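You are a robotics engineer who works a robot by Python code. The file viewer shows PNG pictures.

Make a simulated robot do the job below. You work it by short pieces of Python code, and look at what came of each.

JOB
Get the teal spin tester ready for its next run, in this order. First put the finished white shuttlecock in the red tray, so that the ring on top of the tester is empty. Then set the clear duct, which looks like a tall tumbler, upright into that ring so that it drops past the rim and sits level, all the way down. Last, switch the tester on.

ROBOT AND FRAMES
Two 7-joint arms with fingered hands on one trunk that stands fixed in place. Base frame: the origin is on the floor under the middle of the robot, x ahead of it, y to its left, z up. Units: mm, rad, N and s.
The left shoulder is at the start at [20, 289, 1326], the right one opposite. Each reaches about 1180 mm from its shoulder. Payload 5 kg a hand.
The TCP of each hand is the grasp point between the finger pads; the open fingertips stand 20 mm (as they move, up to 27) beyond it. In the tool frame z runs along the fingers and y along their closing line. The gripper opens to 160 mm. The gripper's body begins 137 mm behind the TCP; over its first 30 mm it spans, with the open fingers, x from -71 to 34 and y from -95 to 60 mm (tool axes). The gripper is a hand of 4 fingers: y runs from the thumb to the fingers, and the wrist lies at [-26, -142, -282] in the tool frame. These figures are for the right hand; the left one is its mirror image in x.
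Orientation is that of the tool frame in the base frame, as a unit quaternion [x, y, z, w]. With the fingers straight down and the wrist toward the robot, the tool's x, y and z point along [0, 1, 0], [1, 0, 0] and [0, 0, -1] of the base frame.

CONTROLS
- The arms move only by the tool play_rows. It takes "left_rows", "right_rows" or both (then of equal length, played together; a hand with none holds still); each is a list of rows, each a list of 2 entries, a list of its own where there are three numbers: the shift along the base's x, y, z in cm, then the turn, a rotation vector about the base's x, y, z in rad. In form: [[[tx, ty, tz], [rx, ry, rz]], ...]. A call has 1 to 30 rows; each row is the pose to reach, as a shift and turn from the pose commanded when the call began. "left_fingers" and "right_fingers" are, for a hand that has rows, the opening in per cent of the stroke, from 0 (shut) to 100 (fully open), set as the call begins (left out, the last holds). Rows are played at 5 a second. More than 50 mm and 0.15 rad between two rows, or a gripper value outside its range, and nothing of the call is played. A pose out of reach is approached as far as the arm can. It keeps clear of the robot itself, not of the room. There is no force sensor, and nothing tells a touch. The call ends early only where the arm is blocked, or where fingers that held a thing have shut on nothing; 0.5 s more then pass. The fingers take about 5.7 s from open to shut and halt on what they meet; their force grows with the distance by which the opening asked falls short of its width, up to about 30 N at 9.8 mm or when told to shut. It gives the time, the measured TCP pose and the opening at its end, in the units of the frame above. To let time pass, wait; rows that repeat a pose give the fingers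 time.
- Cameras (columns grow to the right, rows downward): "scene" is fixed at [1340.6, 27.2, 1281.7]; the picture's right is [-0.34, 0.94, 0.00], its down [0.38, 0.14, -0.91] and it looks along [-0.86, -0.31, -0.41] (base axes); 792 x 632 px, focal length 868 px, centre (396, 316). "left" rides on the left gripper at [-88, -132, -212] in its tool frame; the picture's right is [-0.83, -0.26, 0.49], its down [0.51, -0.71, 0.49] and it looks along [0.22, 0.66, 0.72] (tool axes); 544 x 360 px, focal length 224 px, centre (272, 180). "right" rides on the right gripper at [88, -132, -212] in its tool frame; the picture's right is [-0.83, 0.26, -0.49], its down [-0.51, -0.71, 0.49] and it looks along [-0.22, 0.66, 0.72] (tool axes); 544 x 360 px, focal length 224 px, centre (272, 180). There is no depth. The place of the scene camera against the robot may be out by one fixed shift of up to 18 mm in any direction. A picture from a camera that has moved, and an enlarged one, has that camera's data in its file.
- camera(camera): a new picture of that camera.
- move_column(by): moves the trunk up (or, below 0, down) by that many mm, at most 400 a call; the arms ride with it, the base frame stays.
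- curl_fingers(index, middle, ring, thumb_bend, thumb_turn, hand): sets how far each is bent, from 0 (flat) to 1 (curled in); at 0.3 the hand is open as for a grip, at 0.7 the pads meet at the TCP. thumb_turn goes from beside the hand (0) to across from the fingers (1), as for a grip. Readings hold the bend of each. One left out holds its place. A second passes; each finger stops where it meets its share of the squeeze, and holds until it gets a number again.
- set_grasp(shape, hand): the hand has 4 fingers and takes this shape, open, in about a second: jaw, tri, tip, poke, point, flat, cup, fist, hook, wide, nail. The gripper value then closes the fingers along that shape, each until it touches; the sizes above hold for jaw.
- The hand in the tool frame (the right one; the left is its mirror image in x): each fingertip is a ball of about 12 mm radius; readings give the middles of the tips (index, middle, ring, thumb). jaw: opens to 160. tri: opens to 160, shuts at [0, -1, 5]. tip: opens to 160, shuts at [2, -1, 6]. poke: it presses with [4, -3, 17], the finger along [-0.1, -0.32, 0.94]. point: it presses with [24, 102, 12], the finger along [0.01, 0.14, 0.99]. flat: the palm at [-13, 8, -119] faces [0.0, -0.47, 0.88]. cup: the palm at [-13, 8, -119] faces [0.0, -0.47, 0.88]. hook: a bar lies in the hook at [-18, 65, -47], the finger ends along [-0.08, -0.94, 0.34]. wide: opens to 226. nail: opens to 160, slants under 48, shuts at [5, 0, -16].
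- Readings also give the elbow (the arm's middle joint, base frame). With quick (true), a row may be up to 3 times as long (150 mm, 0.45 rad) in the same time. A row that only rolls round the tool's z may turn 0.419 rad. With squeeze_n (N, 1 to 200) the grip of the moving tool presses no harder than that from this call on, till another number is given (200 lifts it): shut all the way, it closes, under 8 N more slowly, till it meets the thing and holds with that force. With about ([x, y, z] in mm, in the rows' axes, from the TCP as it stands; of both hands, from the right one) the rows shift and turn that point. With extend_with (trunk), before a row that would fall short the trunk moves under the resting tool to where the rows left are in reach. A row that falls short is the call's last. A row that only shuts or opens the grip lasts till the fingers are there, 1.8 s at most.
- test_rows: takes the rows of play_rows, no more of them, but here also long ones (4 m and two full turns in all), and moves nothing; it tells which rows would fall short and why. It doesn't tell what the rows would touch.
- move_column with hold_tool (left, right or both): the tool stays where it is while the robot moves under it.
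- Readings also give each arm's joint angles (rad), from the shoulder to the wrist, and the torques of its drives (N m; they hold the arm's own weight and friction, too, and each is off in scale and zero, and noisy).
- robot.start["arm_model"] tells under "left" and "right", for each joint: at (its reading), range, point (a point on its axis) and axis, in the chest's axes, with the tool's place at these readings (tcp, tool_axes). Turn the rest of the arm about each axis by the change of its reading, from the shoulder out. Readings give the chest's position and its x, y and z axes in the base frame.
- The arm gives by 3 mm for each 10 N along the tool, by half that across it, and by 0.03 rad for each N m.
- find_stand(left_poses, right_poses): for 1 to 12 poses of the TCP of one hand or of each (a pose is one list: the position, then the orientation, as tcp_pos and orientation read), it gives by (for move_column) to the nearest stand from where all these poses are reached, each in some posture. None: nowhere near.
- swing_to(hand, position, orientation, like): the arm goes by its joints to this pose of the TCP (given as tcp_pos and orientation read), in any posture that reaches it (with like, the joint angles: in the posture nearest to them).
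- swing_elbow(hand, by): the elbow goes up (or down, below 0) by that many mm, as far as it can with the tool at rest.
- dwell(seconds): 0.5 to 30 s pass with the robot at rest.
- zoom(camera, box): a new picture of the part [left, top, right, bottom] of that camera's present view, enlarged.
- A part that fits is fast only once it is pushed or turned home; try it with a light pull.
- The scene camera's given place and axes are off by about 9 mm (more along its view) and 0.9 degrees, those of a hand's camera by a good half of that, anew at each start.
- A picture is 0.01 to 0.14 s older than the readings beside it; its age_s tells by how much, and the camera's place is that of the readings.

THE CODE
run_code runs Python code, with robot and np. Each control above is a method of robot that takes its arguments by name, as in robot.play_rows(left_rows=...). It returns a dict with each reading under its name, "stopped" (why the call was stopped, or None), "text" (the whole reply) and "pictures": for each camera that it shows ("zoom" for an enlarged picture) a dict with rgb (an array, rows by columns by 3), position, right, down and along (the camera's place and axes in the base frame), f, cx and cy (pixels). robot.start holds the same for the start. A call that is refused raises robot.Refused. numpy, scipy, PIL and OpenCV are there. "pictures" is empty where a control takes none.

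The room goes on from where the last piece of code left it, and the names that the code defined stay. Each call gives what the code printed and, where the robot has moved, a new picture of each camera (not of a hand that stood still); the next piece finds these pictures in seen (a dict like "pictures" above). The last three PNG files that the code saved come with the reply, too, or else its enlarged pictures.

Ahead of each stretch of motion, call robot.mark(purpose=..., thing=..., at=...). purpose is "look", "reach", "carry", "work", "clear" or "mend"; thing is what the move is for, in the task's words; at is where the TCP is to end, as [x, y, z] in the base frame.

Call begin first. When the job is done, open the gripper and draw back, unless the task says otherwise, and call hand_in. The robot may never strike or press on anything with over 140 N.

Request:
begin()

```text
The code runs in /workdir/runs/start0.
clock: 0.0
left_tcp_pos: [600.2, 22.7, 1146.4]
left_orientation: [0.707, 0.707, 0.0, -0.001]
left_grip_width: 159.5
left_shape: jaw
left_bend: [0.3, 0.3, 0.3, 0.3, 0.97]
left_fingertips: [[-11.1, 91.6, 5.8], [18.5, 91.6, 6.4], [48.5, 92.9, 0.0], [0.0, -93.5, 3.7]]
left_joint angles: [2.73, -0.065, 0.555, 2.063, 1.728, 0.454, -1.4]
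left_joint torques: [21.53, 18.24, 1.78, -24.94, -1.22, -0.02, 0.13]
left_elbow: [226.9, 244.6, 1721.6]
right_tcp_pos: [450.7, -462.6, 1118.9]
right_orientation: [0.707, 0.707, 0.0, -0.002]
right_grip_width: 159.6
right_shape: jaw
right_bend: [0.3, 0.3, 0.3, 0.3, 0.97]
right_fingertips: [[11.3, 91.0, 5.5], [-19.0, 91.8, 5.9], [-48.1, 93.0, -0.9], [0.7, -93.6, 3.0]]
right_joint angles: [2.887, 0.007, -0.661, 2.466, -1.365, 0.511, 0.883]
right_joint torques: [24.11, -7.93, -2.15, -13.62, 2.03, 3.61, 0.18]
right_elbow: [157.0, -312.4, 1752.6]
trunk travel left (down, up): [-328.0, 362.0]
chest position: [5.9, -3.1, 1324.5]
chest axes: [[1.0, -0.0002, -0.0054], [0.0002, 1.0, 0.0021], [0.0054, -0.0021, 1.0]]
at 0 s; pictures: scene, right, left
```

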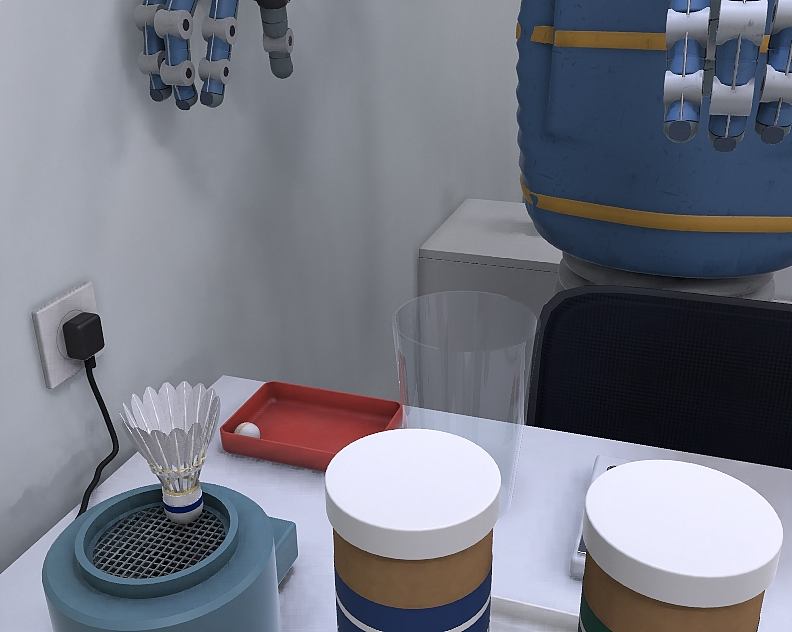

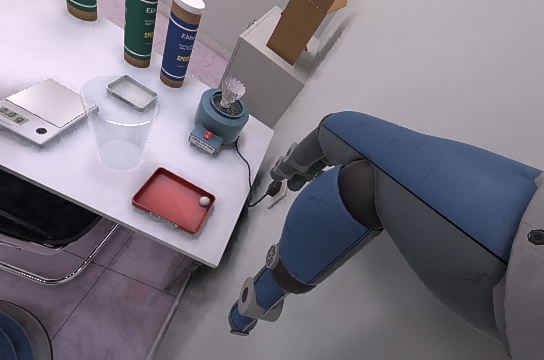

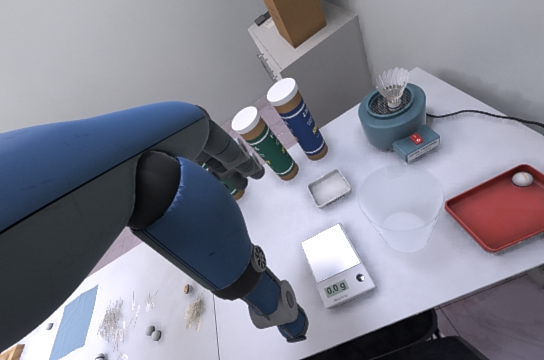

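```python
import json, pickle
from PIL import Image
print(robot.start.keys())
print(robot.start['arm_model'])
for k,p in robot.start['pictures'].items():
    print(k, {a:b for a,b in p.items() if a!='rgb'})
S0=robot.start['pictures']
z1=robot.zoom(camera='scene',box=[20,360,320,632])
z2=robot.zoom(camera='right',box=[170,60,280,170])
z3=robot.zoom(camera='left',box=[340,55,460,175])
print({a:b for a,b in z1['pictures']['zoom'].items() if a!='rgb'})
```

```text
dict_keys(['stopped', 'text', 'clock', 'left_tcp_pos', 'left_orientation', 'left_grip_width', 'left_shape', 'left_bend', 'left_fingertips', 'left_joint angles', 'left_joint torques', 'left_elbow', 'right_tcp_pos', 'right_orientation', 'right_grip_width', 'right_shape', 'right_bend', 'right_fingertips', 'right_joint angles', 'right_joint torques', 'right_elbow', 'trunk travel left (down, up)', 'chest position', 'chest axes', 'pictures', 'arm_model'])
{'left': {'at': [2.72935, -0.06493, 0.55501, 2.0635, 1.72857, 0.45379, -1.40045], 'range': [[-1.15192, 2.96706], [-0.40143, 2.56563], [-2.56563, 2.56563], [0.03491, 2.51327], [-2.86234, 2.86234], [-2.00713, 2.00713], [-3.00197, 3.00197]], 'point': [[12.8, 211.0, 0.6], [12.8, 291.8, 0.4], [65.8, 283.4, 123.4], [215.9, 245.4, 397.6], [305.1, 177.5, 319.6], [442.4, 55.6, 107.3], [475.9, 55.5, 63.7]], 'axis': [[0.0, -1.0, 0.0021], [-0.9184, 0.0008, 0.3957], [-0.3948, 0.0629, -0.9166], [0.5058, 0.8478, -0.1596], [-0.489, 0.4342, 0.7565], [0.7813, -0.1676, 0.6012], [-0.6096, 0.0022, 0.7927]], 'slides': [False, False, False, False, False, False, False], 'tcp': [587.6, 28.5, -173.2], 'tool_axes': [[-0.0002, 1.0, -0.0029], [1.0, 0.0002, 0.0097], [0.0097, -0.0029, -0.9999]]}, 'right': {'at': [2.88747, 0.00628, -0.66218, 2.46667, -1.36555, 0.51225, 0.88296], 'range': [[-1.15192,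 2.96706], [-0.40143, 2.56563], [-2.56563, 2.56563], [0.03491, 2.51327], [-2.86234, 2.86234], [-2.00713, 2.00713], [-3.00197, 3.00197]], 'point': [[12.8, -205.5, 1.4], [12.8, -286.3, 1.6], [45.8, -286.9, 131.6], [149.3, -309.6, 428.2], [212.9, -376.7, 327.7], [292.9, -483.6, 80.8], [326.4, -483.7, 37.2]], 'axis': [[0.0, -1.0, 0.0021], [0.9692, -0.0005, -0.2461], [0.2461, -0.0044, 0.9692], [0.5971, 0.7884, -0.1481], [0.2849, -0.381, -0.8796], [0.6124, -0.6336, 0.4728], [0.6097, -0.0021, -0.7926]], 'slides': [False, False, False, False, False, False, False], 'tcp': [438.1, -458.0, -199.8], 'tool_axes': [[0.0, 1.0, -0.0027], [1.0, 0.0, 0.01], [0.01, -0.0027, -0.9999]]}}
scene {'position': array([1340.6,   27.2, 1281.7]), 'right': array([-0.3387,  0.9409,  0.    ]), 'down': array([ 0.3812,  0.1372, -0.9142]), 'along': array([-0.8602, -0.3097, -0.4052]), 'f': 868.2, 'cx': 396.0, 'cy': 316.0, 'age_s': 0.098}
right {'position': array([ 319.2, -375. , 1331.1]), 'right': array([ 0.2588, -0.8356,  0.4845]), 'down': array([-0.71  , -0.5046, -0.4911]), 'along': array([ 0.6549, -0.217 , -0.7239]), 'f': 224.3, 'cx': 272.0, 'cy': 180.0, 'age_s': 0.053}
left {'position': array([ 468.7,  -65.5, 1356.5]), 'right': array([-0.2596, -0.8332, -0.4883]), 'down': array([-0.7096,  0.5076, -0.4887]), 'along': array([ 0.655 ,  0.2196, -0.723 ]), 'f': 224.3, 'cx': 272.0, 'cy': 180.0, 'age_s': 0.038}
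{'position': array([1340.6,   27.2, 1281.7]), 'right': array([-0.3387,  0.9409,  0.    ]), 'down': array([ 0.3812,  0.1372, -0.9142]), 'along': array([-0.8602, -0.3097, -0.4052]), 'f': 2017.3, 'cx': 920.1, 'cy': -102.2, 'age_s': 0.098}
at 0 s; pictures: 002_zoom.png, 003_zoom.png, 004_zoom.png
```

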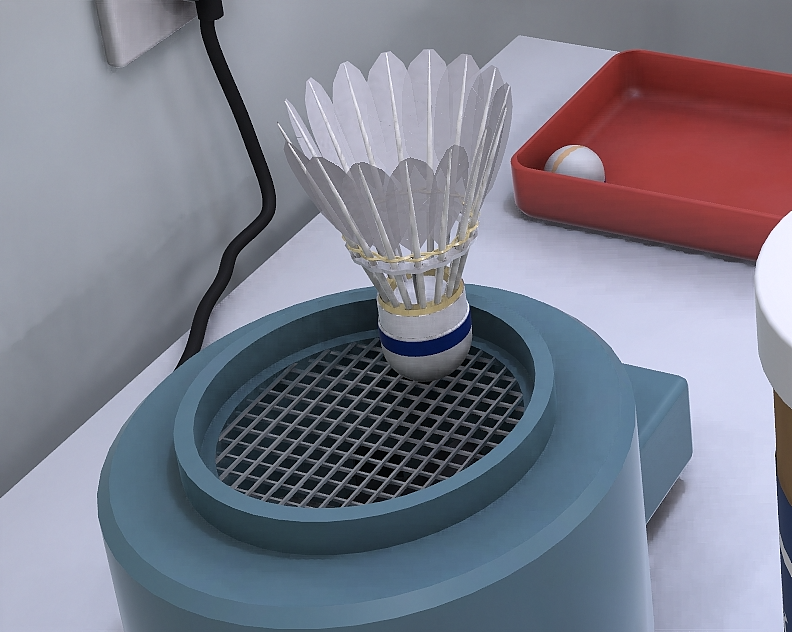

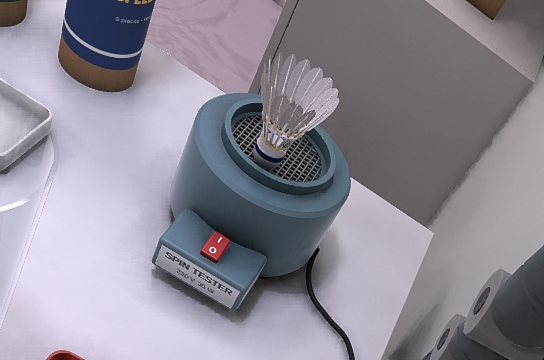

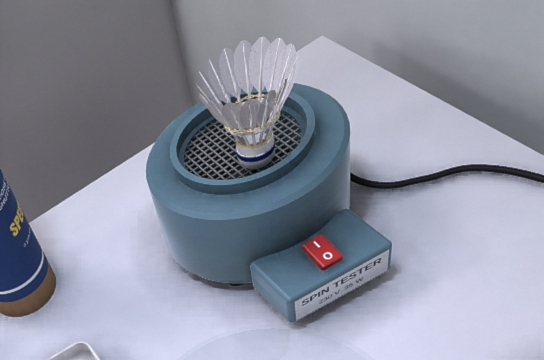

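```python
from scipy.spatial.transform import Rotation as Rot
from scipy.optimize import least_squares
import cv2
def ray(p,u,v):
    d=p['along']+p['right']*(u-p['cx'])/p['f']+p['down']*(v-p['cy'])/p['f']
    return np.array(p['position'],float), d/np.linalg.norm(d)
def proj(p,X):
    X=np.asarray(X,float)-p['position']
    z=X@p['along']
    return np.stack([p['cx']+p['f']*(X@p['right'])/z, p['cy']+p['f']*(X@p['down'])/z],-1)
def tri(*obs):
    A=np.zeros((3,3));b=np.zeros(3);R=[]
    for p,u,v in obs:
        o,d=ray(p,u,v);M=np.eye(3)-np.outer(d,d);A+=M;b+=M@o;R.append((o,M))
    X=np.linalg.solve(A,b)
    return X.round(1),[round(float(np.linalg.norm(M@(X-o))),1) for o,M in R]
def onz(p,u,v,z):
    o,d=ray(p,u,v);return (o+d*(z-o[2])/d[2]).round(1)
def Z(cam,box): return robot.zoom(camera=cam,box=box)['pictures']['zoom']
Zs1,Zr1,Zl1=[z['pictures']['zoom'] for z in (z1,z2,z3)]
Zs2=Z('scene',[330,270,630,540]); Zr2=Z('right',[60,60,200,190]); Zl2=Z('left',[335,150,475,270])
```

```text
at 0 s; pictures: 005_zoom.png, 006_zoom.png, 007_zoom.png
```

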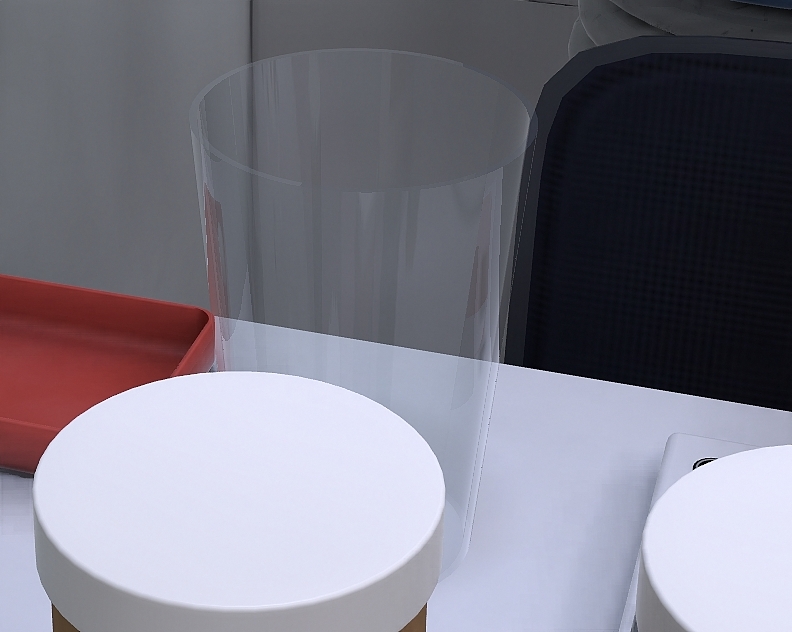

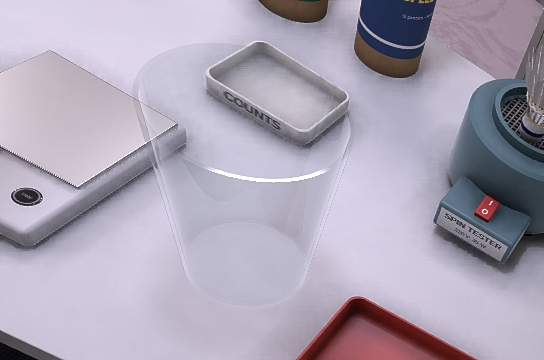

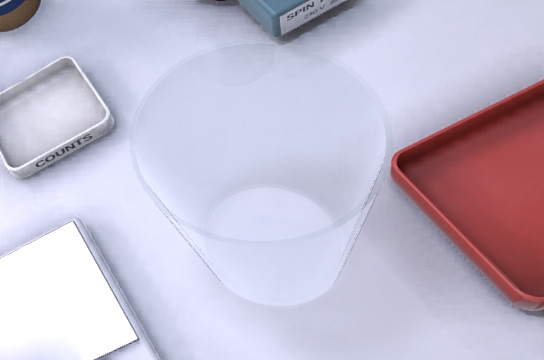

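```python
sc,rc,lc=S0['scene'],S0['right'],S0['left']
print('switch',tri((Zr1,216,246),(Zl1,322,250)))
print('cork',tri((Zs1,426,340),(Zr1,269,152),(Zl1,256,155)), tri((Zr1,269,152),(Zl1,256,155)))
print('corner far',tri((Zr1,432,231),(Zl1,322,36)))
print('corner near',tri((Zs1,521,35),(rc,217,266)))
print('ball',tri((Zs1,575,173),(rc,204.5,201.5),(lc,522,180)))
Zr3=Z('right',[120,150,240,275]); Zl3=Z('left',[430,150,544,265]); Zs3=Z('scene',[200,355,420,490])
```

```text
switch (array([ 812. , -294.7,  819.7]), [7.0, 7.0])
cork (array([ 888.2, -295.3,  885. ]), [9.6, 9.6, 3.5]) (array([ 886.2, -290.8,  883.7]), [5.4, 5.4])
corner far (array([1082.1, -482.8,  769.1]), [9.7, 9.7])
corner near (array([ 498.1, -496.3,  767.9]), [9.6, 9.6])
ball (array([ 632.3, -389.8,  780. ]), [9.1, 8.9, 3.3])
at 0 s; pictures: 008_zoom.png, 009_zoom.png, 010_zoom.png
```

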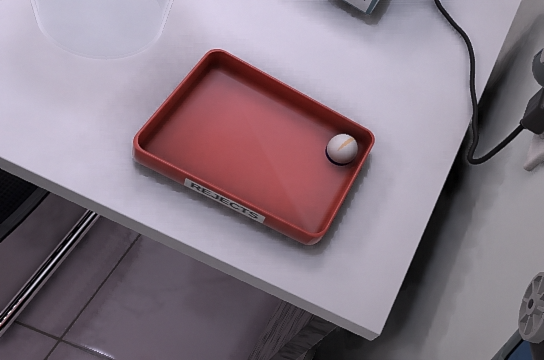

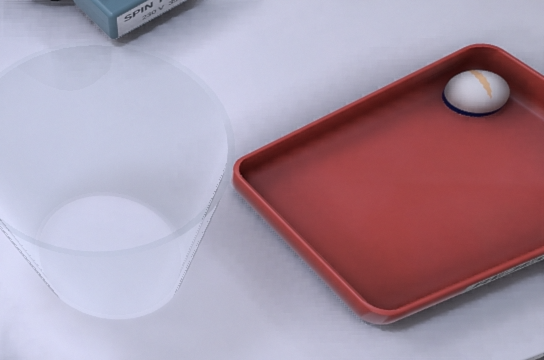

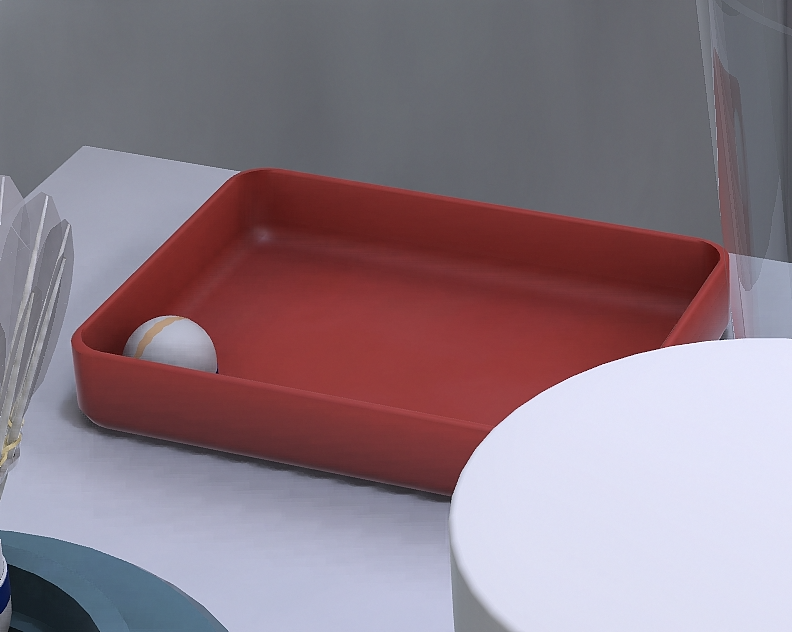

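```python
Zs4=Z('scene',[120,0,310,130]); Zs5=Z('scene',[650,50,792,170]); Zs6=Z('scene',[540,420,792,632])
st=robot.start
for h in ('left','right'):
    R=Rot.from_quat(st[h+'_orientation']);P=np.array(st[h+'_tcp_pos'])
    T=R.apply(st[h+'_fingertips'])+P
    print(h,T.round(1), proj(Zs4 if h=='right' else Zs5,T).round(1))
```

```text
left [[ 691.8   11.6 1140.5]
 [ 691.8   41.2 1139.9]
 [ 693.1   71.2 1146.3]
 [ 506.7   22.7 1142.8]] [[218.5 513.6]
 [448.9 534.9]
 [699.2 506.3]
 [347.9 270.7]]
right [[ 541.7 -451.3 1113.2]
 [ 542.5 -481.6 1112.7]
 [ 543.7 -510.7 1119.4]
 [ 357.1 -461.9 1116.2]] [[431.2 451.7]
 [324.1 446.6]
 [219.2 413.5]
 [718.5 329. ]]
at 0 s; pictures: 011_zoom.png, 012_zoom.png, 013_zoom.png
```

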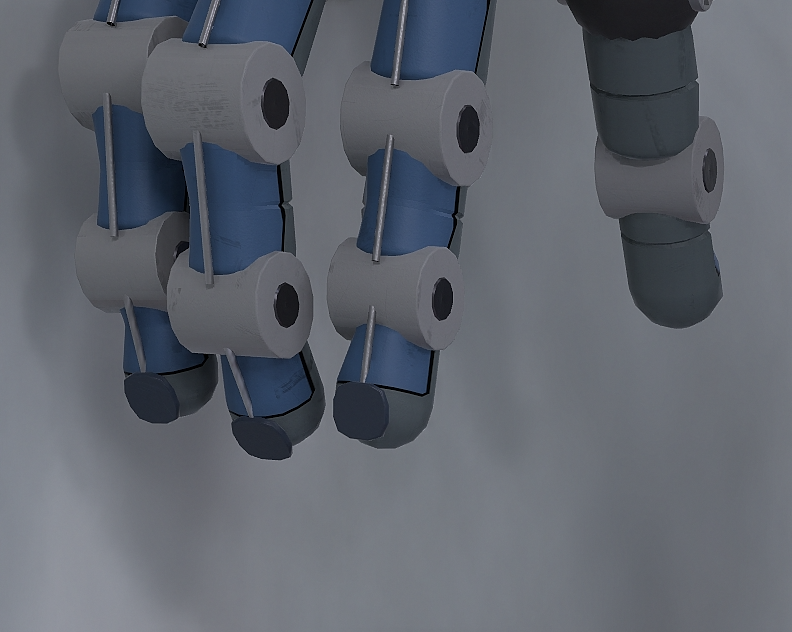

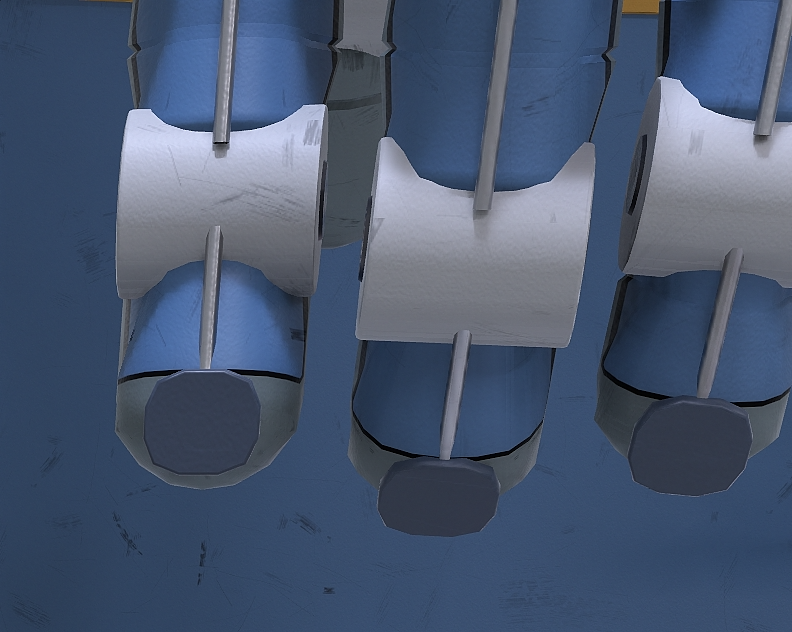

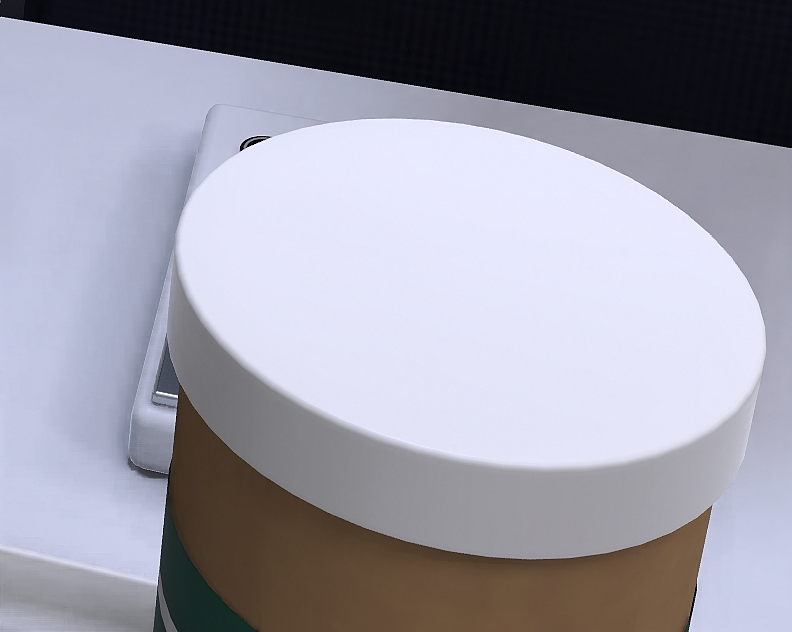

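```python
Zr4=Z('right',[205,270,305,350]); Zl4=Z('left',[240,275,340,355]); Zl5=Z('left',[215,65,345,195])
for h,Zz in (('left',Zl4),('right',Zr4)):
    R=Rot.from_quat(st[h+'_orientation']);P=np.array(st[h+'_tcp_pos'])
    T=R.apply(st[h+'_fingertips'])+P
    print(h, proj(Zz,T).round(1), proj(S0[h],T).round(1))
```

```text
left [[ 138.3 -470.5]
 [  63.9 -422.2]
 [ -22.4 -388. ]
 [ 297.6  193.4]] [[260.3 170.5]
 [243.8 181.2]
 [224.6 188.8]
 [295.7 318. ]]
right [[ 398.1 -444.3]
 [ 475.  -397.3]
 [ 559.5 -365.1]
 [ 238.5  215.6]] [[283.  171.3]
 [300.1 181.7]
 [318.9 188.9]
 [247.5 317.9]]
at 0 s; pictures: 014_zoom.png, 015_zoom.png, 016_zoom.png
```

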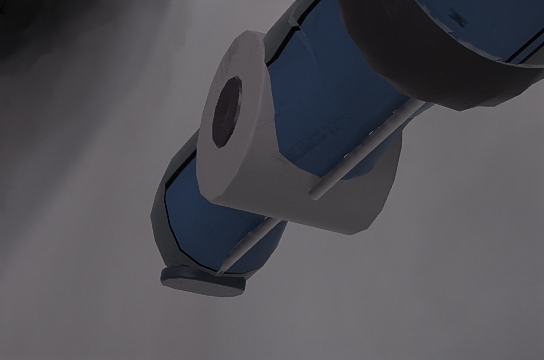

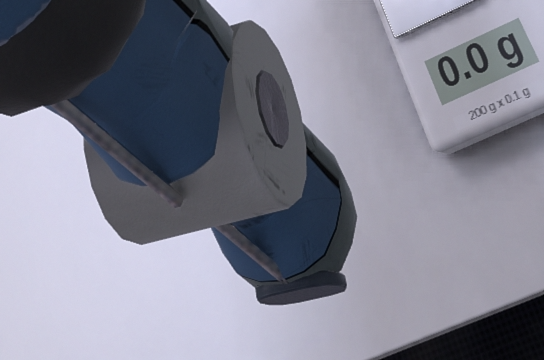

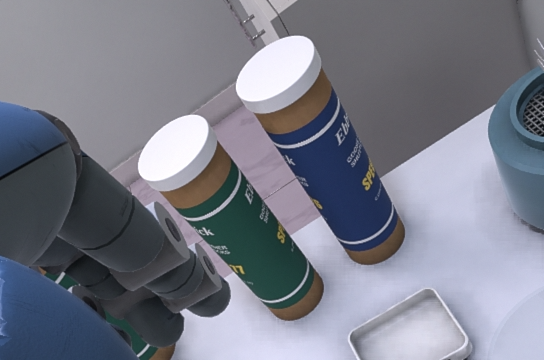

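```python
Zs7=Z('scene',[65,465,250,612]); Zr7=Z('right',[185,72,275,132]); Zl7=Z('left',[346,63,436,123])
def up(p,name,k=2):
    im=Image.fromarray(p['rgb']);im=im.resize((im.width*k,im.height*k),Image.BICUBIC);im.save(name)
Image.fromarray(Zs7['rgb']).save('a.png');up(Zr7,'b.png');up(Zl7,'c.png')
```

```text
at 0 s; pictures: a.png, b.png, c.png
```

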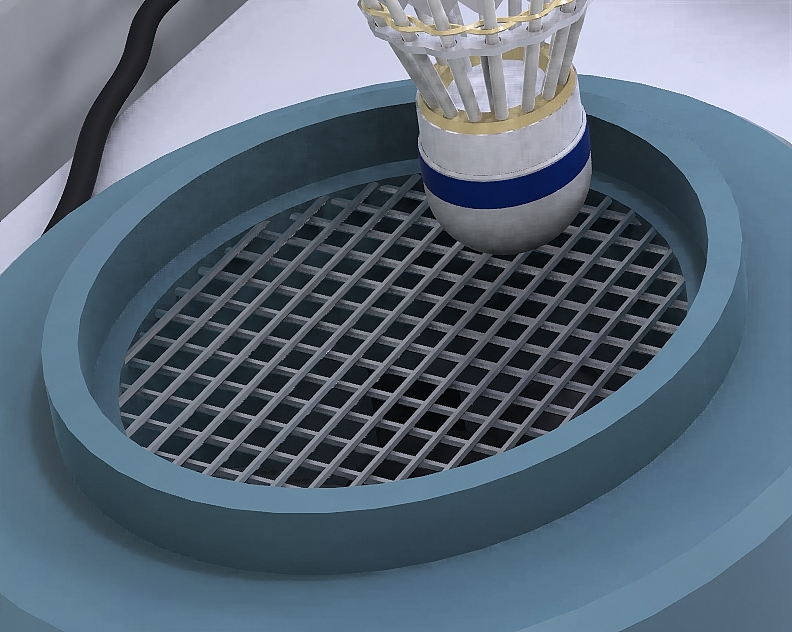

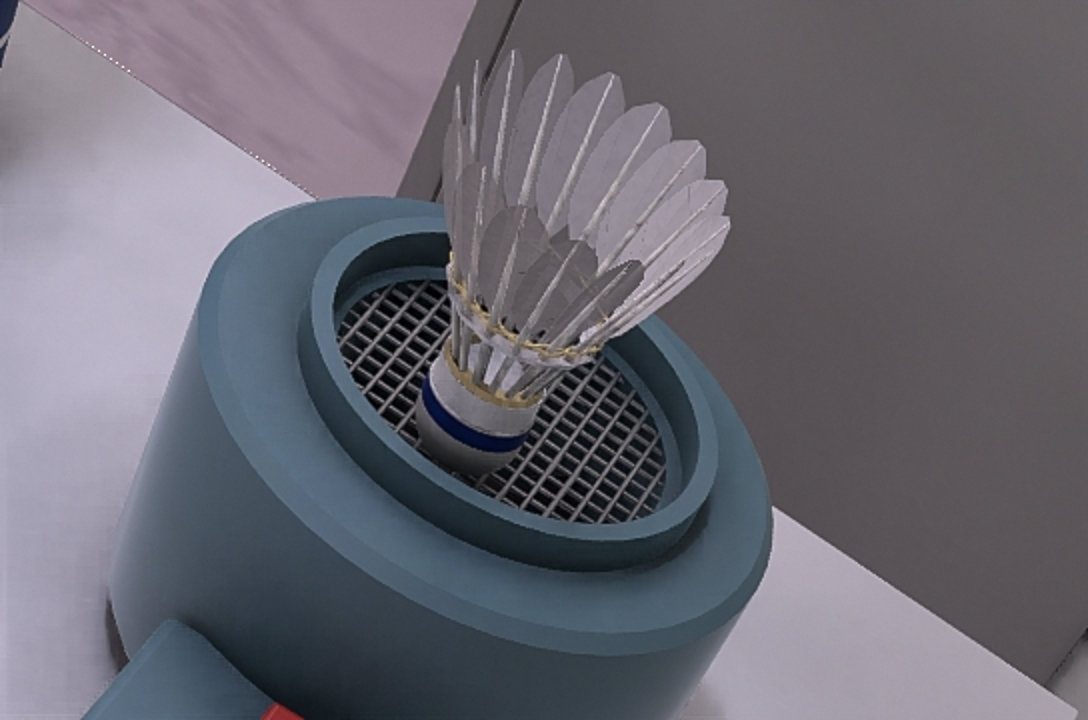

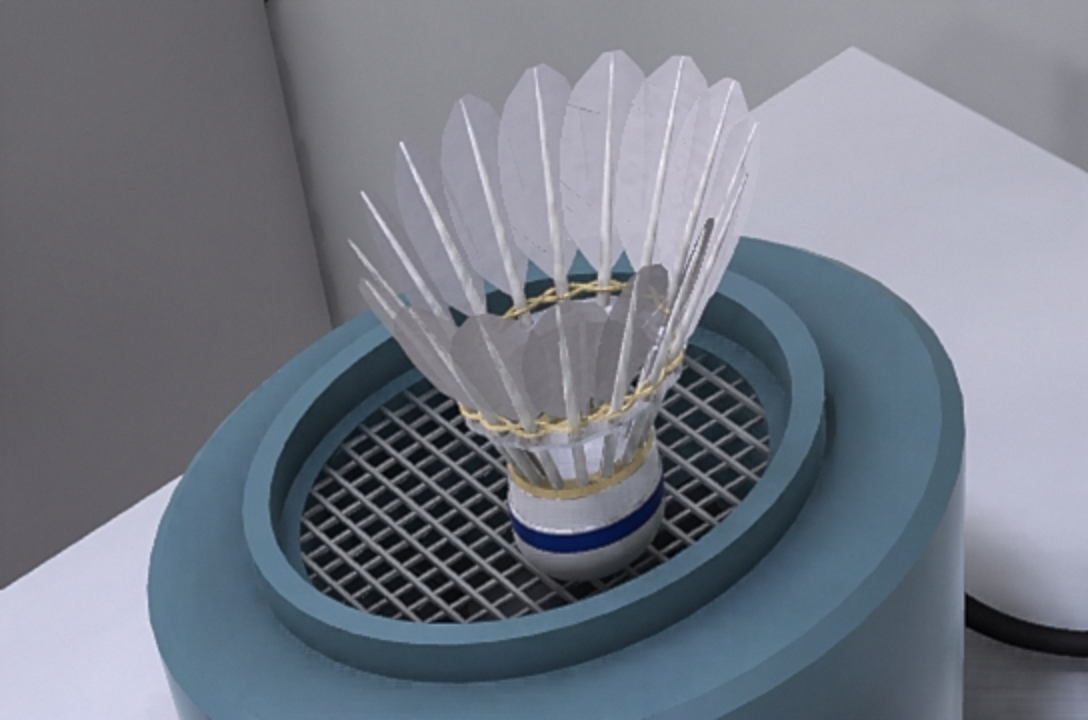

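```python
CAM={'scene':np.zeros(6),'right':np.zeros(6),'left':np.zeros(6)}
def corr(p,e):
    M=np.stack([p['right'],p['down'],p['along']],1)
    U,_,Vt=np.linalg.svd(M);M=U@Vt
    M2=M@Rot.from_rotvec(e[3:]).as_matrix()
    q=dict(p);q['position']=p['position']+M@e[:3];q['right'],q['down'],q['along']=M2.T
    return q
def C(p,c): return corr(p,CAM[c])
H=lambda L:[(a/2,b/2) for a,b in L]
def tips(r,h): return Rot.from_quat(r[h+'_orientation']).apply(r[h+'_fingertips'])+np.array(r[h+'_tcp_pos'])
TR,TL=tips(st,'right'),tips(st,'left')
known=[('scene',Zs4,TR[0],(385,400),1.2),('scene',Zs4,TR[1],(278,400),1.5),('scene',Zs4,TR[2],(171,371),1.5),('scene',Zs4,TR[3],(674,282),1.2),
('scene',Zs5,TL[0],(208,397),1.2),('scene',Zs5,TL[1],(444,415),1.5),('scene',Zs5,TL[2],(690,388),1.5),
('right',Zr4,TR[3],(220,208),1.5),('left',Zl4,TL[3],(283,213),1.5)]
pts={'far':[('left',Zl7,426.5,23),('right',Zr7,539,356)],
'near':[('scene',Zs3,84,146),('right',Zr3,380,333)],
'ball':[('scene',Zs3,169,362),('right',Zr3,342,149),('left',Zl3,477,91)],
'cork':[('scene',Zs7,507,172),('right',Zr7,236.5,209),('left',Zl7,293.5,257)],
'O':[('right',Zr1,212.5,250),('left',Zl1,327.5,255.5)],
'I':[('right',Zr1,219,240.5),('left',Zl1,317,245)],
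'pl1':[('right',Zr2,178,124),('left',Zl2,74,223)],
'pl2':[('right',Zr2,78,187),('left',Zl2,137,340)],
}
circ={'ring_in':[('scene',Zs7,[(78,345),(91,288),(135,225),(200,176),(300,128),(400,105),(620,128),(680,170),(707,235),(690,308),(630,378),(540,437),(440,472),(330,488),(220,480),(130,440),(90,392)]),
 ('right',Zr7,H([(333,310),(350,262),(420,231),(345,360),(400,436),(480,493),(580,523),(650,515),(697,450),(680,385),(645,333)])),
 ('left',Zl7,H([(270,490),(290,425),(340,370),(390,335),(300,575),(380,618),(470,625),(580,603),(700,541),(775,460),(790,395),(765,330),(720,294)]))],
'ring_out':[('scene',Zs7,[(42,350),(62,420),(130,478),(230,509),(330,513),(450,495),(560,452),(660,385),(725,305),(742,240)]),
 ('right',Zr7,H([(311,305),(330,250),(415,217),(330,365),(390,448),(480,510),(590,541),(670,525),(718,455)])),
 ('left',Zl7,H([(243,505),(275,590),(370,637),(470,644),(600,616),(720,551),(800,465),(823,390),(795,315)]))],
'duct_top':[('scene',Zs2,[(190,118),(215,80),(280,55),(360,47),(450,58),(510,85),(537,122),(505,166),(440,186),(370,192),(300,187),(230,165)]),
 ('left',Zl2,[(131,145),(150,92),(200,56),(260,43),(330,58),(375,95),(393,145),(375,195),(320,234),(265,242),(200,232),(150,195)]),
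 ('right',Zr2,[(134,85),(150,58),(205,43),(352,130),(335,168),(280,182),(220,175)])],
'duct_bot':[('left',Zl2,[(222,282),(250,301),(283,306),(315,298),(335,283),(268,185)]),('right',Zr2,[(187,275),(215,299),(255,307),(290,297),(303,280),(235,220)])],
'blue':[('scene',Zs2,[(33,490),(110,395),(235,371),(370,405),(444,495),(380,582),(240,607),(100,570)]),('left',Zl5,[(236,88),(255,55),(295,36),(315,52),(300,80),(255,101)])],
'green':[('scene',Zs6,[(177,240),(260,140),(400,118),(600,165),(720,250),(765,345),(700,435),(560,468),(400,440),(250,360)]),('left',Zl5,[(138,165),(160,128),(192,115),(209,130),(190,162),(152,181)])]}
c0={'ring_in':[910,-295,880,43],'ring_out':[910,-295,880,48],'duct_top':[650,-150,970,60],'duct_bot':[650,-150,770,42],'blue':[950,-100,1000,36],'green':[950,0,1000,36]}
def BA(known,pts,circ,c0,extra=None,verbose=True):
    cams=list(CAM);pn=list(pts);cn=list(circ)
    x0=np.concatenate([np.concatenate([CAM[c] for c in cams])]+[tri(*[(C(p,c),u,v) for c,p,u,v in pts[n]])[0] for n in pn]+[np.array(c0[n],float) for n in cn])
    def un(x):
        E={c:x[6*i:6*i+6] for i,c in enumerate(cams)};k=6*len(cams)
        P={n:x[k+3*i:k+3*i+3] for i,n in enumerate(pn)};k+=3*len(pn)
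        Q={n:x[k+4*i:k+4*i+4] for i,n in enumerate(cn)}
        return E,P,Q
    th=np.linspace(0,2*np.pi,361)
    def res(x,detail=False):
        E,P,Q=un(x);r={}
        for c in cams:
            s=[10,10,12,.012,.012,.012] if c=='scene' else [3.5,3.5,4.5,.007,.007,.007]
            r['prior'+c]=E[c]/s
        for i,(c,p,X,uv,s) in enumerate(known):
            q=corr(p,E[c]);d=(X-q['position'])@q['along']
            r['k%d'%i]=(proj(q,X)-uv)*d/q['f']/s
        for n in pn:
            for j,(c,p,u,v) in enumerate(pts[n]):
                q=corr(p,E[c]);d=(P[n]-q['position'])@q['along']
                r[n+c+str(j)]=(proj(q,P[n])-(u,v))*d/q['f']/0.9
        for n in cn:
            X=Q[n][:3]+Q[n][3]*np.stack([np.cos(th),np.sin(th),0*th],1)
            for j,(c,p,L) in enumerate(circ[n]):
                q=corr(p,E[c]);d=(Q[n][:3]-q['position'])@q['along'];uv=proj(q,X);L=np.array(L,float)
                mid=(uv[1:]+uv[:-1])/2;t=uv[1:]-uv[:-1];t/=np.linalg.norm(t,axis=1)[:,None]
                k=np.argmin(((L[:,None]-mid[None])**2).sum(2),1);e=L-mid[k]
                r[n+c+str(j)]=(e[:,0]*t[k,1]-e[:,1]*t[k,0])*d/q['f']/1.0
        if extra: r['extra']=np.array(extra(P,Q))
        return r if detail else np.concatenate(list(r.values()))
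    s=least_squares(res,x0,x_scale='jac',loss='soft_l1',f_scale=2)
    E,P,Q=un(s.x);sd=np.sqrt(np.diag(np.linalg.pinv(s.jac.T@s.jac)));Es,Ps,Qs=un(sd)
    if verbose:
        for c in cams: print(c,E[c][:3].round(1),E[c][3:].round(4))
        for n in pn: print(n,P[n].round(1),Ps[n].round(1))
        for n in cn: print(n,Q[n].round(1),Qs[n].round(1))
        print({k:round(float(np.sqrt((v**2).mean())),1) for k,v in res(s.x,True).items()})
    return E,P,Q
def ex(P,Q): return [(P['far'][2]-P['near'][2])/1,(Q['duct_bot'][2]-P['near'][2])/1,*((Q['duct_bot'][:2]-Q['duct_top'][:2])/.3),*((Q['ring_in'][:3]-Q['ring_out'][:3])/.2),(P['pl1'][2]-P['pl2'][2])/.5,(Q['blue'][2]-Q['green'][2])/1,(Q['blue'][3]-Q['green'][3])/.3]
E,P,Q=BA(known,pts,circ,c0,ex);CAM.update(E)
```

```text
scene [ 3.   6.5 13.8] [-0.0049  0.0028  0.0134]
right [ 1.5 -2.6 -7.2] [ 0.0002  0.0175 -0.0018]
left [2.7 0.1 4.8] [0.0029 0.0045 0.0052]
far [1096.3 -498.5  762.3] [2.9 2.5 1.7]
near [ 501.4 -498.5  762.2] [1.5 1.4 1.5]
ball [ 635.1 -392.1  775.4] [1.3 1.2 1.4]
cork [ 889.8 -297.2  885.5] [1.5 1.4 1.4]
O [ 808.9 -300.   819.8] [2.  1.4 2.3]
I [ 821.3 -299.9  822.3] [2.  1.4 2.3]
pl1 [727.9 -27.5 785.8] [2.  1.3 2.5]
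pl2 [620.9 -26.6 785.8] [1.7 1.3 2.5]
ring_in [ 918.7 -300.1  883.7   50.3] [1.4 1.4 1.2 0.2]
ring_out [ 918.7 -300.1  883.7   55.7] [1.4 1.4 1.2 0.3]
duct_top [ 648.9 -150.6  951.4   65. ] [1.1 0.8 0.8 0.3]
duct_bot [ 648.9 -150.7  761.9   48.4] [1.2 0.9 1.6 0.4]
blue [1007.8  -81.  1036.2   40.8] [2.  1.4 1.3 0.3]
green [ 998.5   38.8 1036.6   40.8] [2.2 1.3 1.3 0.3]
{'priorscene': 0.7, 'priorright': 1.3, 'priorleft': 0.7, 'k0': 0.3, 'k1': 0.3, 'k2': 0.6, 'k3': 0.7, 'k4': 0.4, 'k5': 0.3, 'k6': 0.4, 'k7': 0.4, 'k8': 0.2, 'farleft0': 0.1, 'farright1': 0.1, 'nearscene0': 0.3, 'nearright1': 0.3, 'ballscene0': 0.1, 'ballright1': 0.4, 'ballleft2': 0.4, 'corkscene0': 0.1, 'corkright1': 0.2, 'corkleft2': 0.3, 'Oright0': 0.2, 'Oleft1': 0.2, 'Iright0': 0.2, 'Ileft1': 0.2, 'pl1right0': 0.8, 'pl1left1': 0.8, 'pl2right0': 0.5, 'pl2left1': 0.6, 'ring_inscene0': 0.1, 'ring_inright1': 0.3, 'ring_inleft2': 0.4, 'ring_outscene0': 0.2, 'ring_outright1': 0.4, 'ring_outleft2': 0.1, 'duct_topscene0': 0.5, 'duct_topleft1': 1.0, 'duct_topright2': 1.0, 'duct_botleft0': 0.3, 'duct_botright1': 0.8, 'bluescene0': 0.7, 'blueleft1': 0.5, 'greenscene0': 0.4, 'greenleft1': 0.6, 'extra': 0.2}
at 0 s; pictures: none, as the robot has not moved
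```

```python
def circ3(c,r,tx=0,ty=0,n=361):
    th=np.linspace(0,2*np.pi,n)
    return np.asarray(c)+Rot.from_rotvec([-ty,tx,0]).apply(r*np.stack([np.cos(th),np.sin(th),0*th],1))
def cres(q,X,L):
    uv=proj(q,X);L=np.array(L,float);d=(X.mean(0)-q['position'])@q['along']
    mid=(uv[1:]+uv[:-1])/2;t=uv[1:]-uv[:-1];t/=np.linalg.norm(t,axis=1)[:,None]
    k=np.argmin(((L[:,None]-mid[None])**2).sum(2),1);e=L-mid[k]
    return (e[:,0]*t[k,1]-e[:,1]*t[k,0])*d/q['f']
obs=[(C(Zs1,'scene'),[(429,50),(388,52),(346,62),(309,79),(286,100),(278,122),(289,143),(319,158),(362,163),(411,159),(456,146),(487,128),(507,106),(510,85),(497,67),(467,54)]),
(C(Zl7,'left'),H([(612,51),(538,65),(465,96),(402,142),(363,191),(349,240),(362,281),(408,307),(483,316),(570,302),(652,266),(710,220),(747,170),(757,123),(734,80),(684,56)])),
(C(Zr7,'right'),H([(514,50),(562,55),(612,73),(659,103),(699,141),(723,181),(729,216),(640,262),(582,241),(525,206),(482,164),(458,85),(477,60)]))]
s=least_squares(lambda x:np.concatenate([cres(q,circ3(x[:3],*x[3:]),L) for q,L in obs]),[890,-297,957,33,0,0]);print('skirt',s.x.round(3),np.abs(s.fun).max())
print('tray')
print(tri((C(Zs3,'scene'),74,341),(C(Zr3,'right'),374,136),(C(Zl3,'left'),486,44)))
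print(tri((C(Zr3,'right'),215,49),(C(Zl3,'left'),234,168)))
print(tri((C(Zs3,'scene'),724,246),(C(Zr3,'right'),134,146),(C(Zl3,'left'),380,315)))
print(tri((C(Zs3,'scene'),247,169),(C(Zr3,'right'),318,238)))
print('switch box', [onz(C(Zr1,'right'),u,v,815) for u,v in [(160,241),(187,207),(267,258),(244,291)]])
print('body', [onz(C(Zs1,'scene'),u,v,868) for u,v in [(97,500),(300,625),(637,420)]])
Zs8=Z('scene',[0,260,180,410]); Zr8=Z('right',[225,150,325,230]); Zl8=Z('left',[380,115,452,170])
```

```text
skirt [ 8.89696e+02 -2.97077e+02  9.69947e+02  3.36540e+01  1.00000e-03
  5.00000e-03] 0.45588032618509744
tray
(array([ 654.7, -411.2,  790.4]), [0.1, 0.3, 0.3])
(array([ 655.1, -248.8,  789.2]), [0.3, 0.3])
(array([ 542.3, -249.5,  789.1]), [0.6, 0.8, 1.1])
(array([ 542. , -411.8,  788.8]), [0.7, 0.7])
switch box [array([ 788.7, -258.8,  815. ]), array([ 843.6, -257.5,  815. ]), array([ 842.2, -344. ,  815. ]), array([ 789.6, -343.3,  815. ])]
body [array([ 969.5, -361.4,  868. ]), array([ 992.8, -274.7,  868. ]), array([ 885.9, -226.9,  868. ])]
at 0 s; pictures: 020_zoom.png, 021_zoom.png, 022_zoom.png
```

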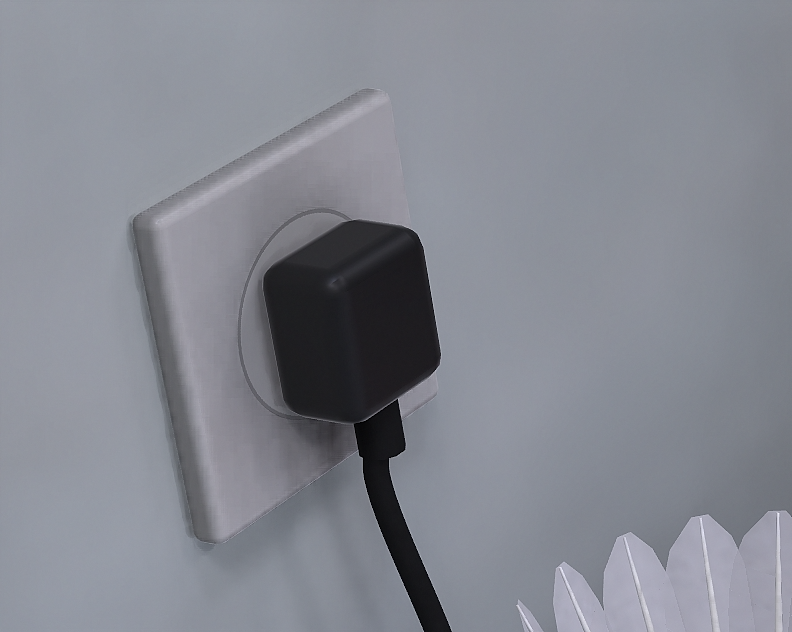

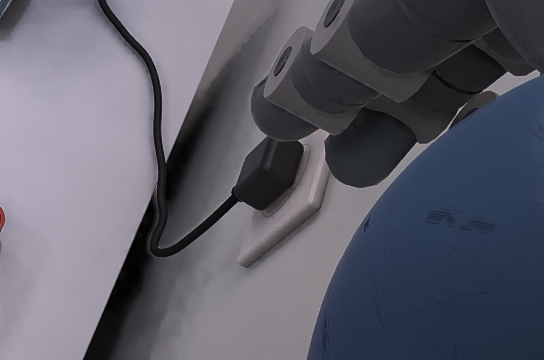

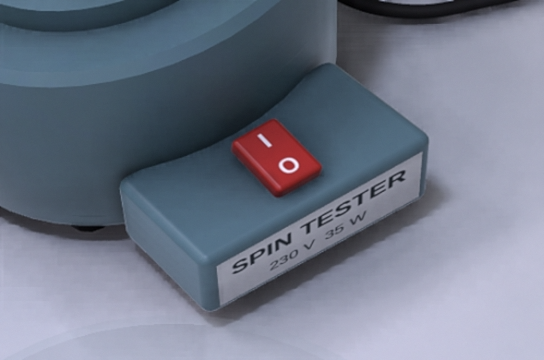

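```python
print('plate corner',tri((C(Zs8,'scene'),437,397),(C(Zr8,'right'),243,266)))
print('chair',[onz(C(rc,'right'),u,v,z) for u,v,z in [(0,175,500),(0,175,900)]], [ (lambda o,d:(o+d*(x-o[0])/d[0]).round())(*ray(C(sc,'scene'),545,300)) for x in (480,400,300)])
RD=Rot.from_quat([np.sqrt(.5),np.sqrt(.5),0,0])
def ori(yaw=0,pitch=0): return Rot.from_euler('z',yaw,degrees=True)*Rot.from_euler('y',-pitch,degrees=True)*RD
last=st
def pose(h='right'): return np.array(last[h+'_tcp_pos'],float),Rot.from_quat(last[h+'_orientation'])
def path(wps,R1=None,h='right',vmax=42,acc=12,blend=50,vend=None,rot_span=(0,1),nmin=2):
    p0,R0=pose(h);W=[p0]+[np.array(w,float) for w in wps];D=[W[0]]
    for i in range(1,len(W)-1):
        a,b,c=W[i-1],W[i],W[i+1];la,lc_=np.linalg.norm(a-b),np.linalg.norm(c-b)
        bl=blend[i-1] if isinstance(blend,(list,tuple)) else blend
        s=b+(a-b)/la*min(bl,la/2);e=b+(c-b)/lc_*min(bl,lc_/2)
        D+=list(np.linspace(D[-1],s,40)[1:])+[(1-t)**2*s+2*t*(1-t)*b+t*t*e for t in np.linspace(0,1,30)[1:]]
    D+=list(np.linspace(D[-1],W[-1],40)[1:]);D=np.array(D)
    S=np.r_[0,np.cumsum(np.linalg.norm(np.diff(D,axis=0),axis=1))];L=S[-1]
    ss=np.linspace(0,L,2001);sm=(ss[1:]+ss[:-1])/2
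    v=np.minimum(vmax,np.minimum(np.sqrt(2*acc*sm),np.sqrt(2*(vend or acc*.5)*(L-sm))))
    T=np.r_[0,np.cumsum(np.diff(ss)/v)];n=max(nmin,int(np.ceil(T[-1])))
    sk=np.interp(np.arange(1,n+1)*T[-1]/n,T,ss)
    Pk=np.stack([np.interp(sk,S,D[:,j]) for j in range(3)],1)
    rv=np.zeros(3) if R1 is None else (R1*R0.inv()).as_rotvec()
    f=np.clip((sk/L-rot_span[0])/(rot_span[1]-rot_span[0]),0,1)
    return [[((p-p0)/10).tolist(),(rv*k).tolist()] for p,k in zip(Pk,f)]
def show(r,h='right'):
    print('stopped',r['stopped'],'clock',r['clock'])
    for k in ('tcp_pos','orientation','grip_width','bend','fingertips','joint angles','joint torques','elbow'): print(' ',k,r.get(h+'_'+k))
def play(rows,h='right',fingers=None,**kw):
    global last
    a={h+'_rows':rows}
    if fingers is not None: a[h+'_fingers']=fingers
    last=robot.play_rows(**a,**kw);show(last,h);return last
G1=np.array([889,-294.5,957.])
rows=path([[G1[0],G1[1],1050],G1],ori(0),blend=45)
print(len(rows),(np.array([r[0] for r in rows])*10+pose()[0]).round())
print(robot.test_rows(right_rows=rows)['text'])
q=lambda R:R.as_quat().tolist()
print(robot.find_stand(right_poses=[G1.tolist()+q(ori()),[595,-320,850]+q(ori()),[649,-150,930]+q(ori(25)),[919,-300,1080]+q(ori(0)),[715,-324,810]+q(ori(0,15))])['text'])
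```

```text
plate corner (array([ 658. , -544.4,  860.3]), [1.9, 1.9])
chair [array([556.4, 131.2, 500. ]), array([ 442.1, -109.6,  900. ])] [array([ 480., -109.,  907.]), array([ 400., -121.,  872.]), array([ 300., -137.,  830.])]
19 [[ 457. -460. 1118.]
 [ 473. -454. 1115.]
 [ 499. -444. 1111.]
 [ 535. -430. 1106.]
 [ 572. -416. 1100.]
 [ 609. -402. 1094.]
 [ 646. -388. 1088.]
 [ 684. -373. 1082.]
 [ 721. -359. 1076.]
 [ 758. -345. 1071.]
 [ 796. -330. 1065.]
 [ 833. -316. 1059.]
 [ 866. -303. 1051.]
 [ 885. -296. 1029.]
 [ 889. -294. 1004.]
 [ 889. -294.  984.]
 [ 889. -294.  969.]
 [ 889. -294.  960.]
 [ 889. -294.  957.]]
every row is in reach
right fingertips at the last pose, as now bent (base frame): [[978.0, -282.0, 953.0], [979.0, -312.0, 952.0], [980.0, -341.0, 958.0], [794.0, -293.0, 955.0]]
by: 0.0
at 0 s; pictures: scene
```

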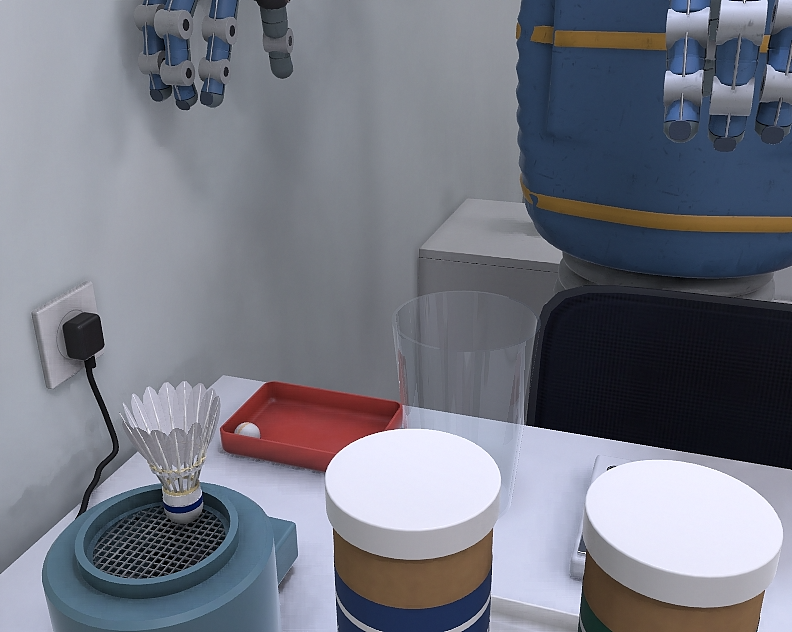

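```python
robot.mark(purpose='reach',thing='white shuttlecock',at=G1.tolist())
last=robot.set_grasp(shape='tri',hand='right');show(last)
r=play(path([[G1[0],G1[1],1050],G1],ori(0),blend=45),fingers=58)
print(tips(last,'right').round(1))
Za=Z('scene',[60,290,320,560]);Zb=Z('left',[330,20,460,140])
```

```text
stopped None clock 0.9
  tcp_pos [449.1, -462.4, 1118.2]
  orientation [0.707, 0.707, 0.0, -0.002]
  grip_width 157.8
  bend [0.31, 0.3, 0.94, 0.3, 0.97]
  fingertips [[14.6, 90.6, 4.4], [-15.3, 92.5, 5.7], [-44.6, -11.2, -84.3], [0.7, -93.6, 3.0]]
  joint angles [2.889, 0.005, -0.661, 2.468, -1.368, 0.51, 0.887]
  joint torques [23.02, -7.38, -2.14, -13.73, 2.06, 3.7, 0.17]
  elbow [159.3, -310.3, 1753.7]
stopped None clock 5.3
  tcp_pos [889.6, -293.9, 957.1]
  orientation [0.707, 0.707, -0.001, 0.001]
  grip_width 93.6
  bend [0.47, 0.47, 0.95, 0.46, 0.99]
  fingertips [[15.2, 57.5, 5.3], [-15.7, 58.6, 6.5], [-44.5, -11.2, -87.5], [-0.1, -60.5, 4.7]]
  joint angles [2.047, -0.192, -0.344, 1.318, -1.791, 0.311, 2.051]
  joint torques [55.66, 0.28, -8.46, -18.14, 1.65, -2.05, 0.07]
  elbow [427.2, -214.0, 1502.1]
[[ 947.1 -278.7  951.8]
 [ 948.2 -309.6  950.6]
 [ 878.4 -338.2 1044.7]
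 [ 829.1 -294.   952.4]]
at 5 s; pictures: scene, right, 028_zoom.png, 029_zoom.png
```

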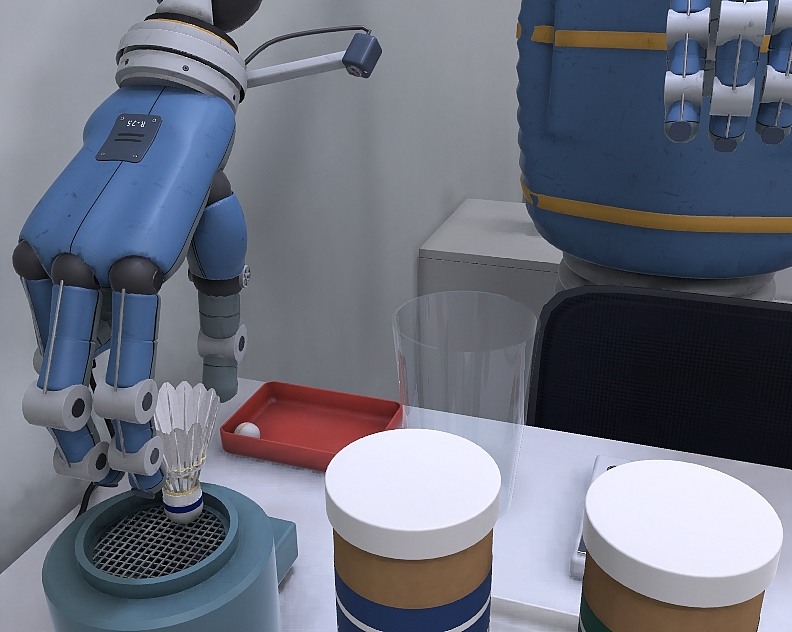

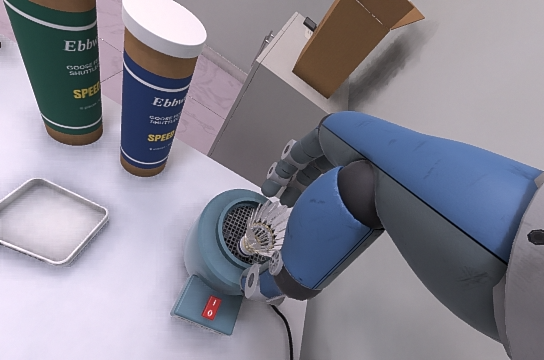

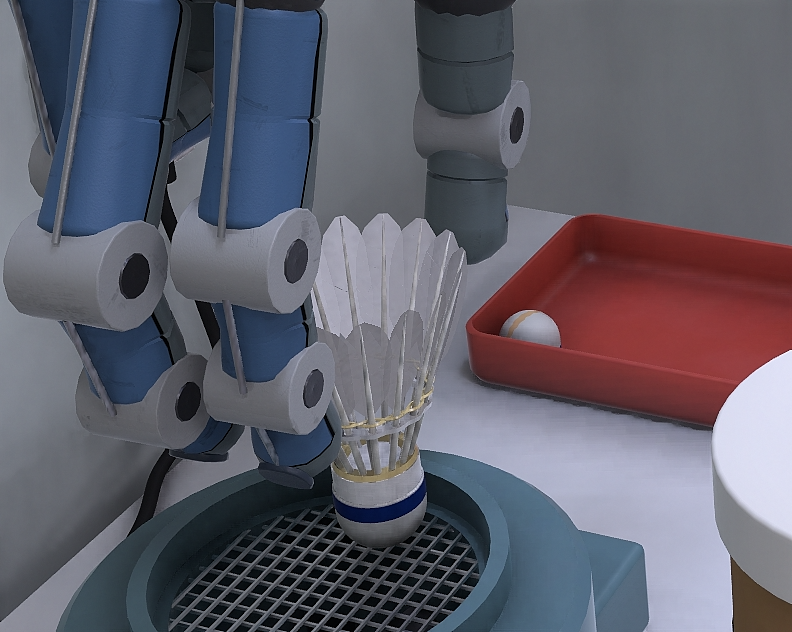

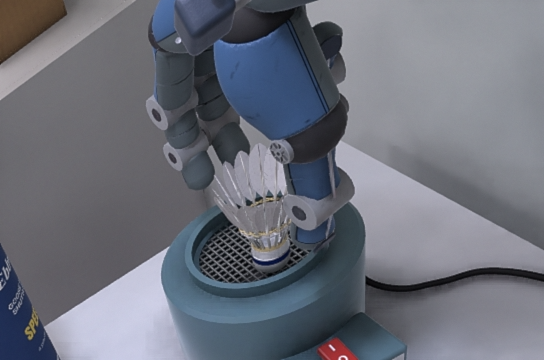

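```python
r1=last;Za1,Zb1=Za,Zb
print(proj(C(Za,'scene'),tips(last,'right')).round(), proj(C(Zb,'left'),tips(last,'right')).round())
Zr9=Z('right',[160,272,259,338]);Zr10=Z('right',[175,180,325,280])
def over(p,c,name,curves=(),points=(),k=2):
    im=cv2.resize(p['rgb'],None,fx=k,fy=k,interpolation=cv2.INTER_CUBIC);qq=C(p,c)
    for X in curves:
        for u,v in proj(qq,X[::6])*k: cv2.circle(im,(int(round(u)),int(round(v))),1,(255,255,0),-1)
    for X in points:
        u,v=proj(qq,X)*k;cv2.drawMarker(im,(int(round(u)),int(round(v))),(0,255,0),cv2.MARKER_CROSS,9,1)
    Image.fromarray(im).save(name)
over(Zr9,'right','a.png',points=[P['O'],P['I']])
over(Zr10,'right','b.png',curves=[circ3(Q['ring_in'][:3],Q['ring_in'][3]),circ3([889.7,-297.1,970],33.6)],points=[P['cork']])
```

```text
[[299. 437.]
 [201. 423.]
 [219.   4.]
 [468. 227.]] [[199. 176.]
 [233. 154.]
 [320.  45.]
 [312. 231.]]
at 5 s; pictures: a.png, b.png
```

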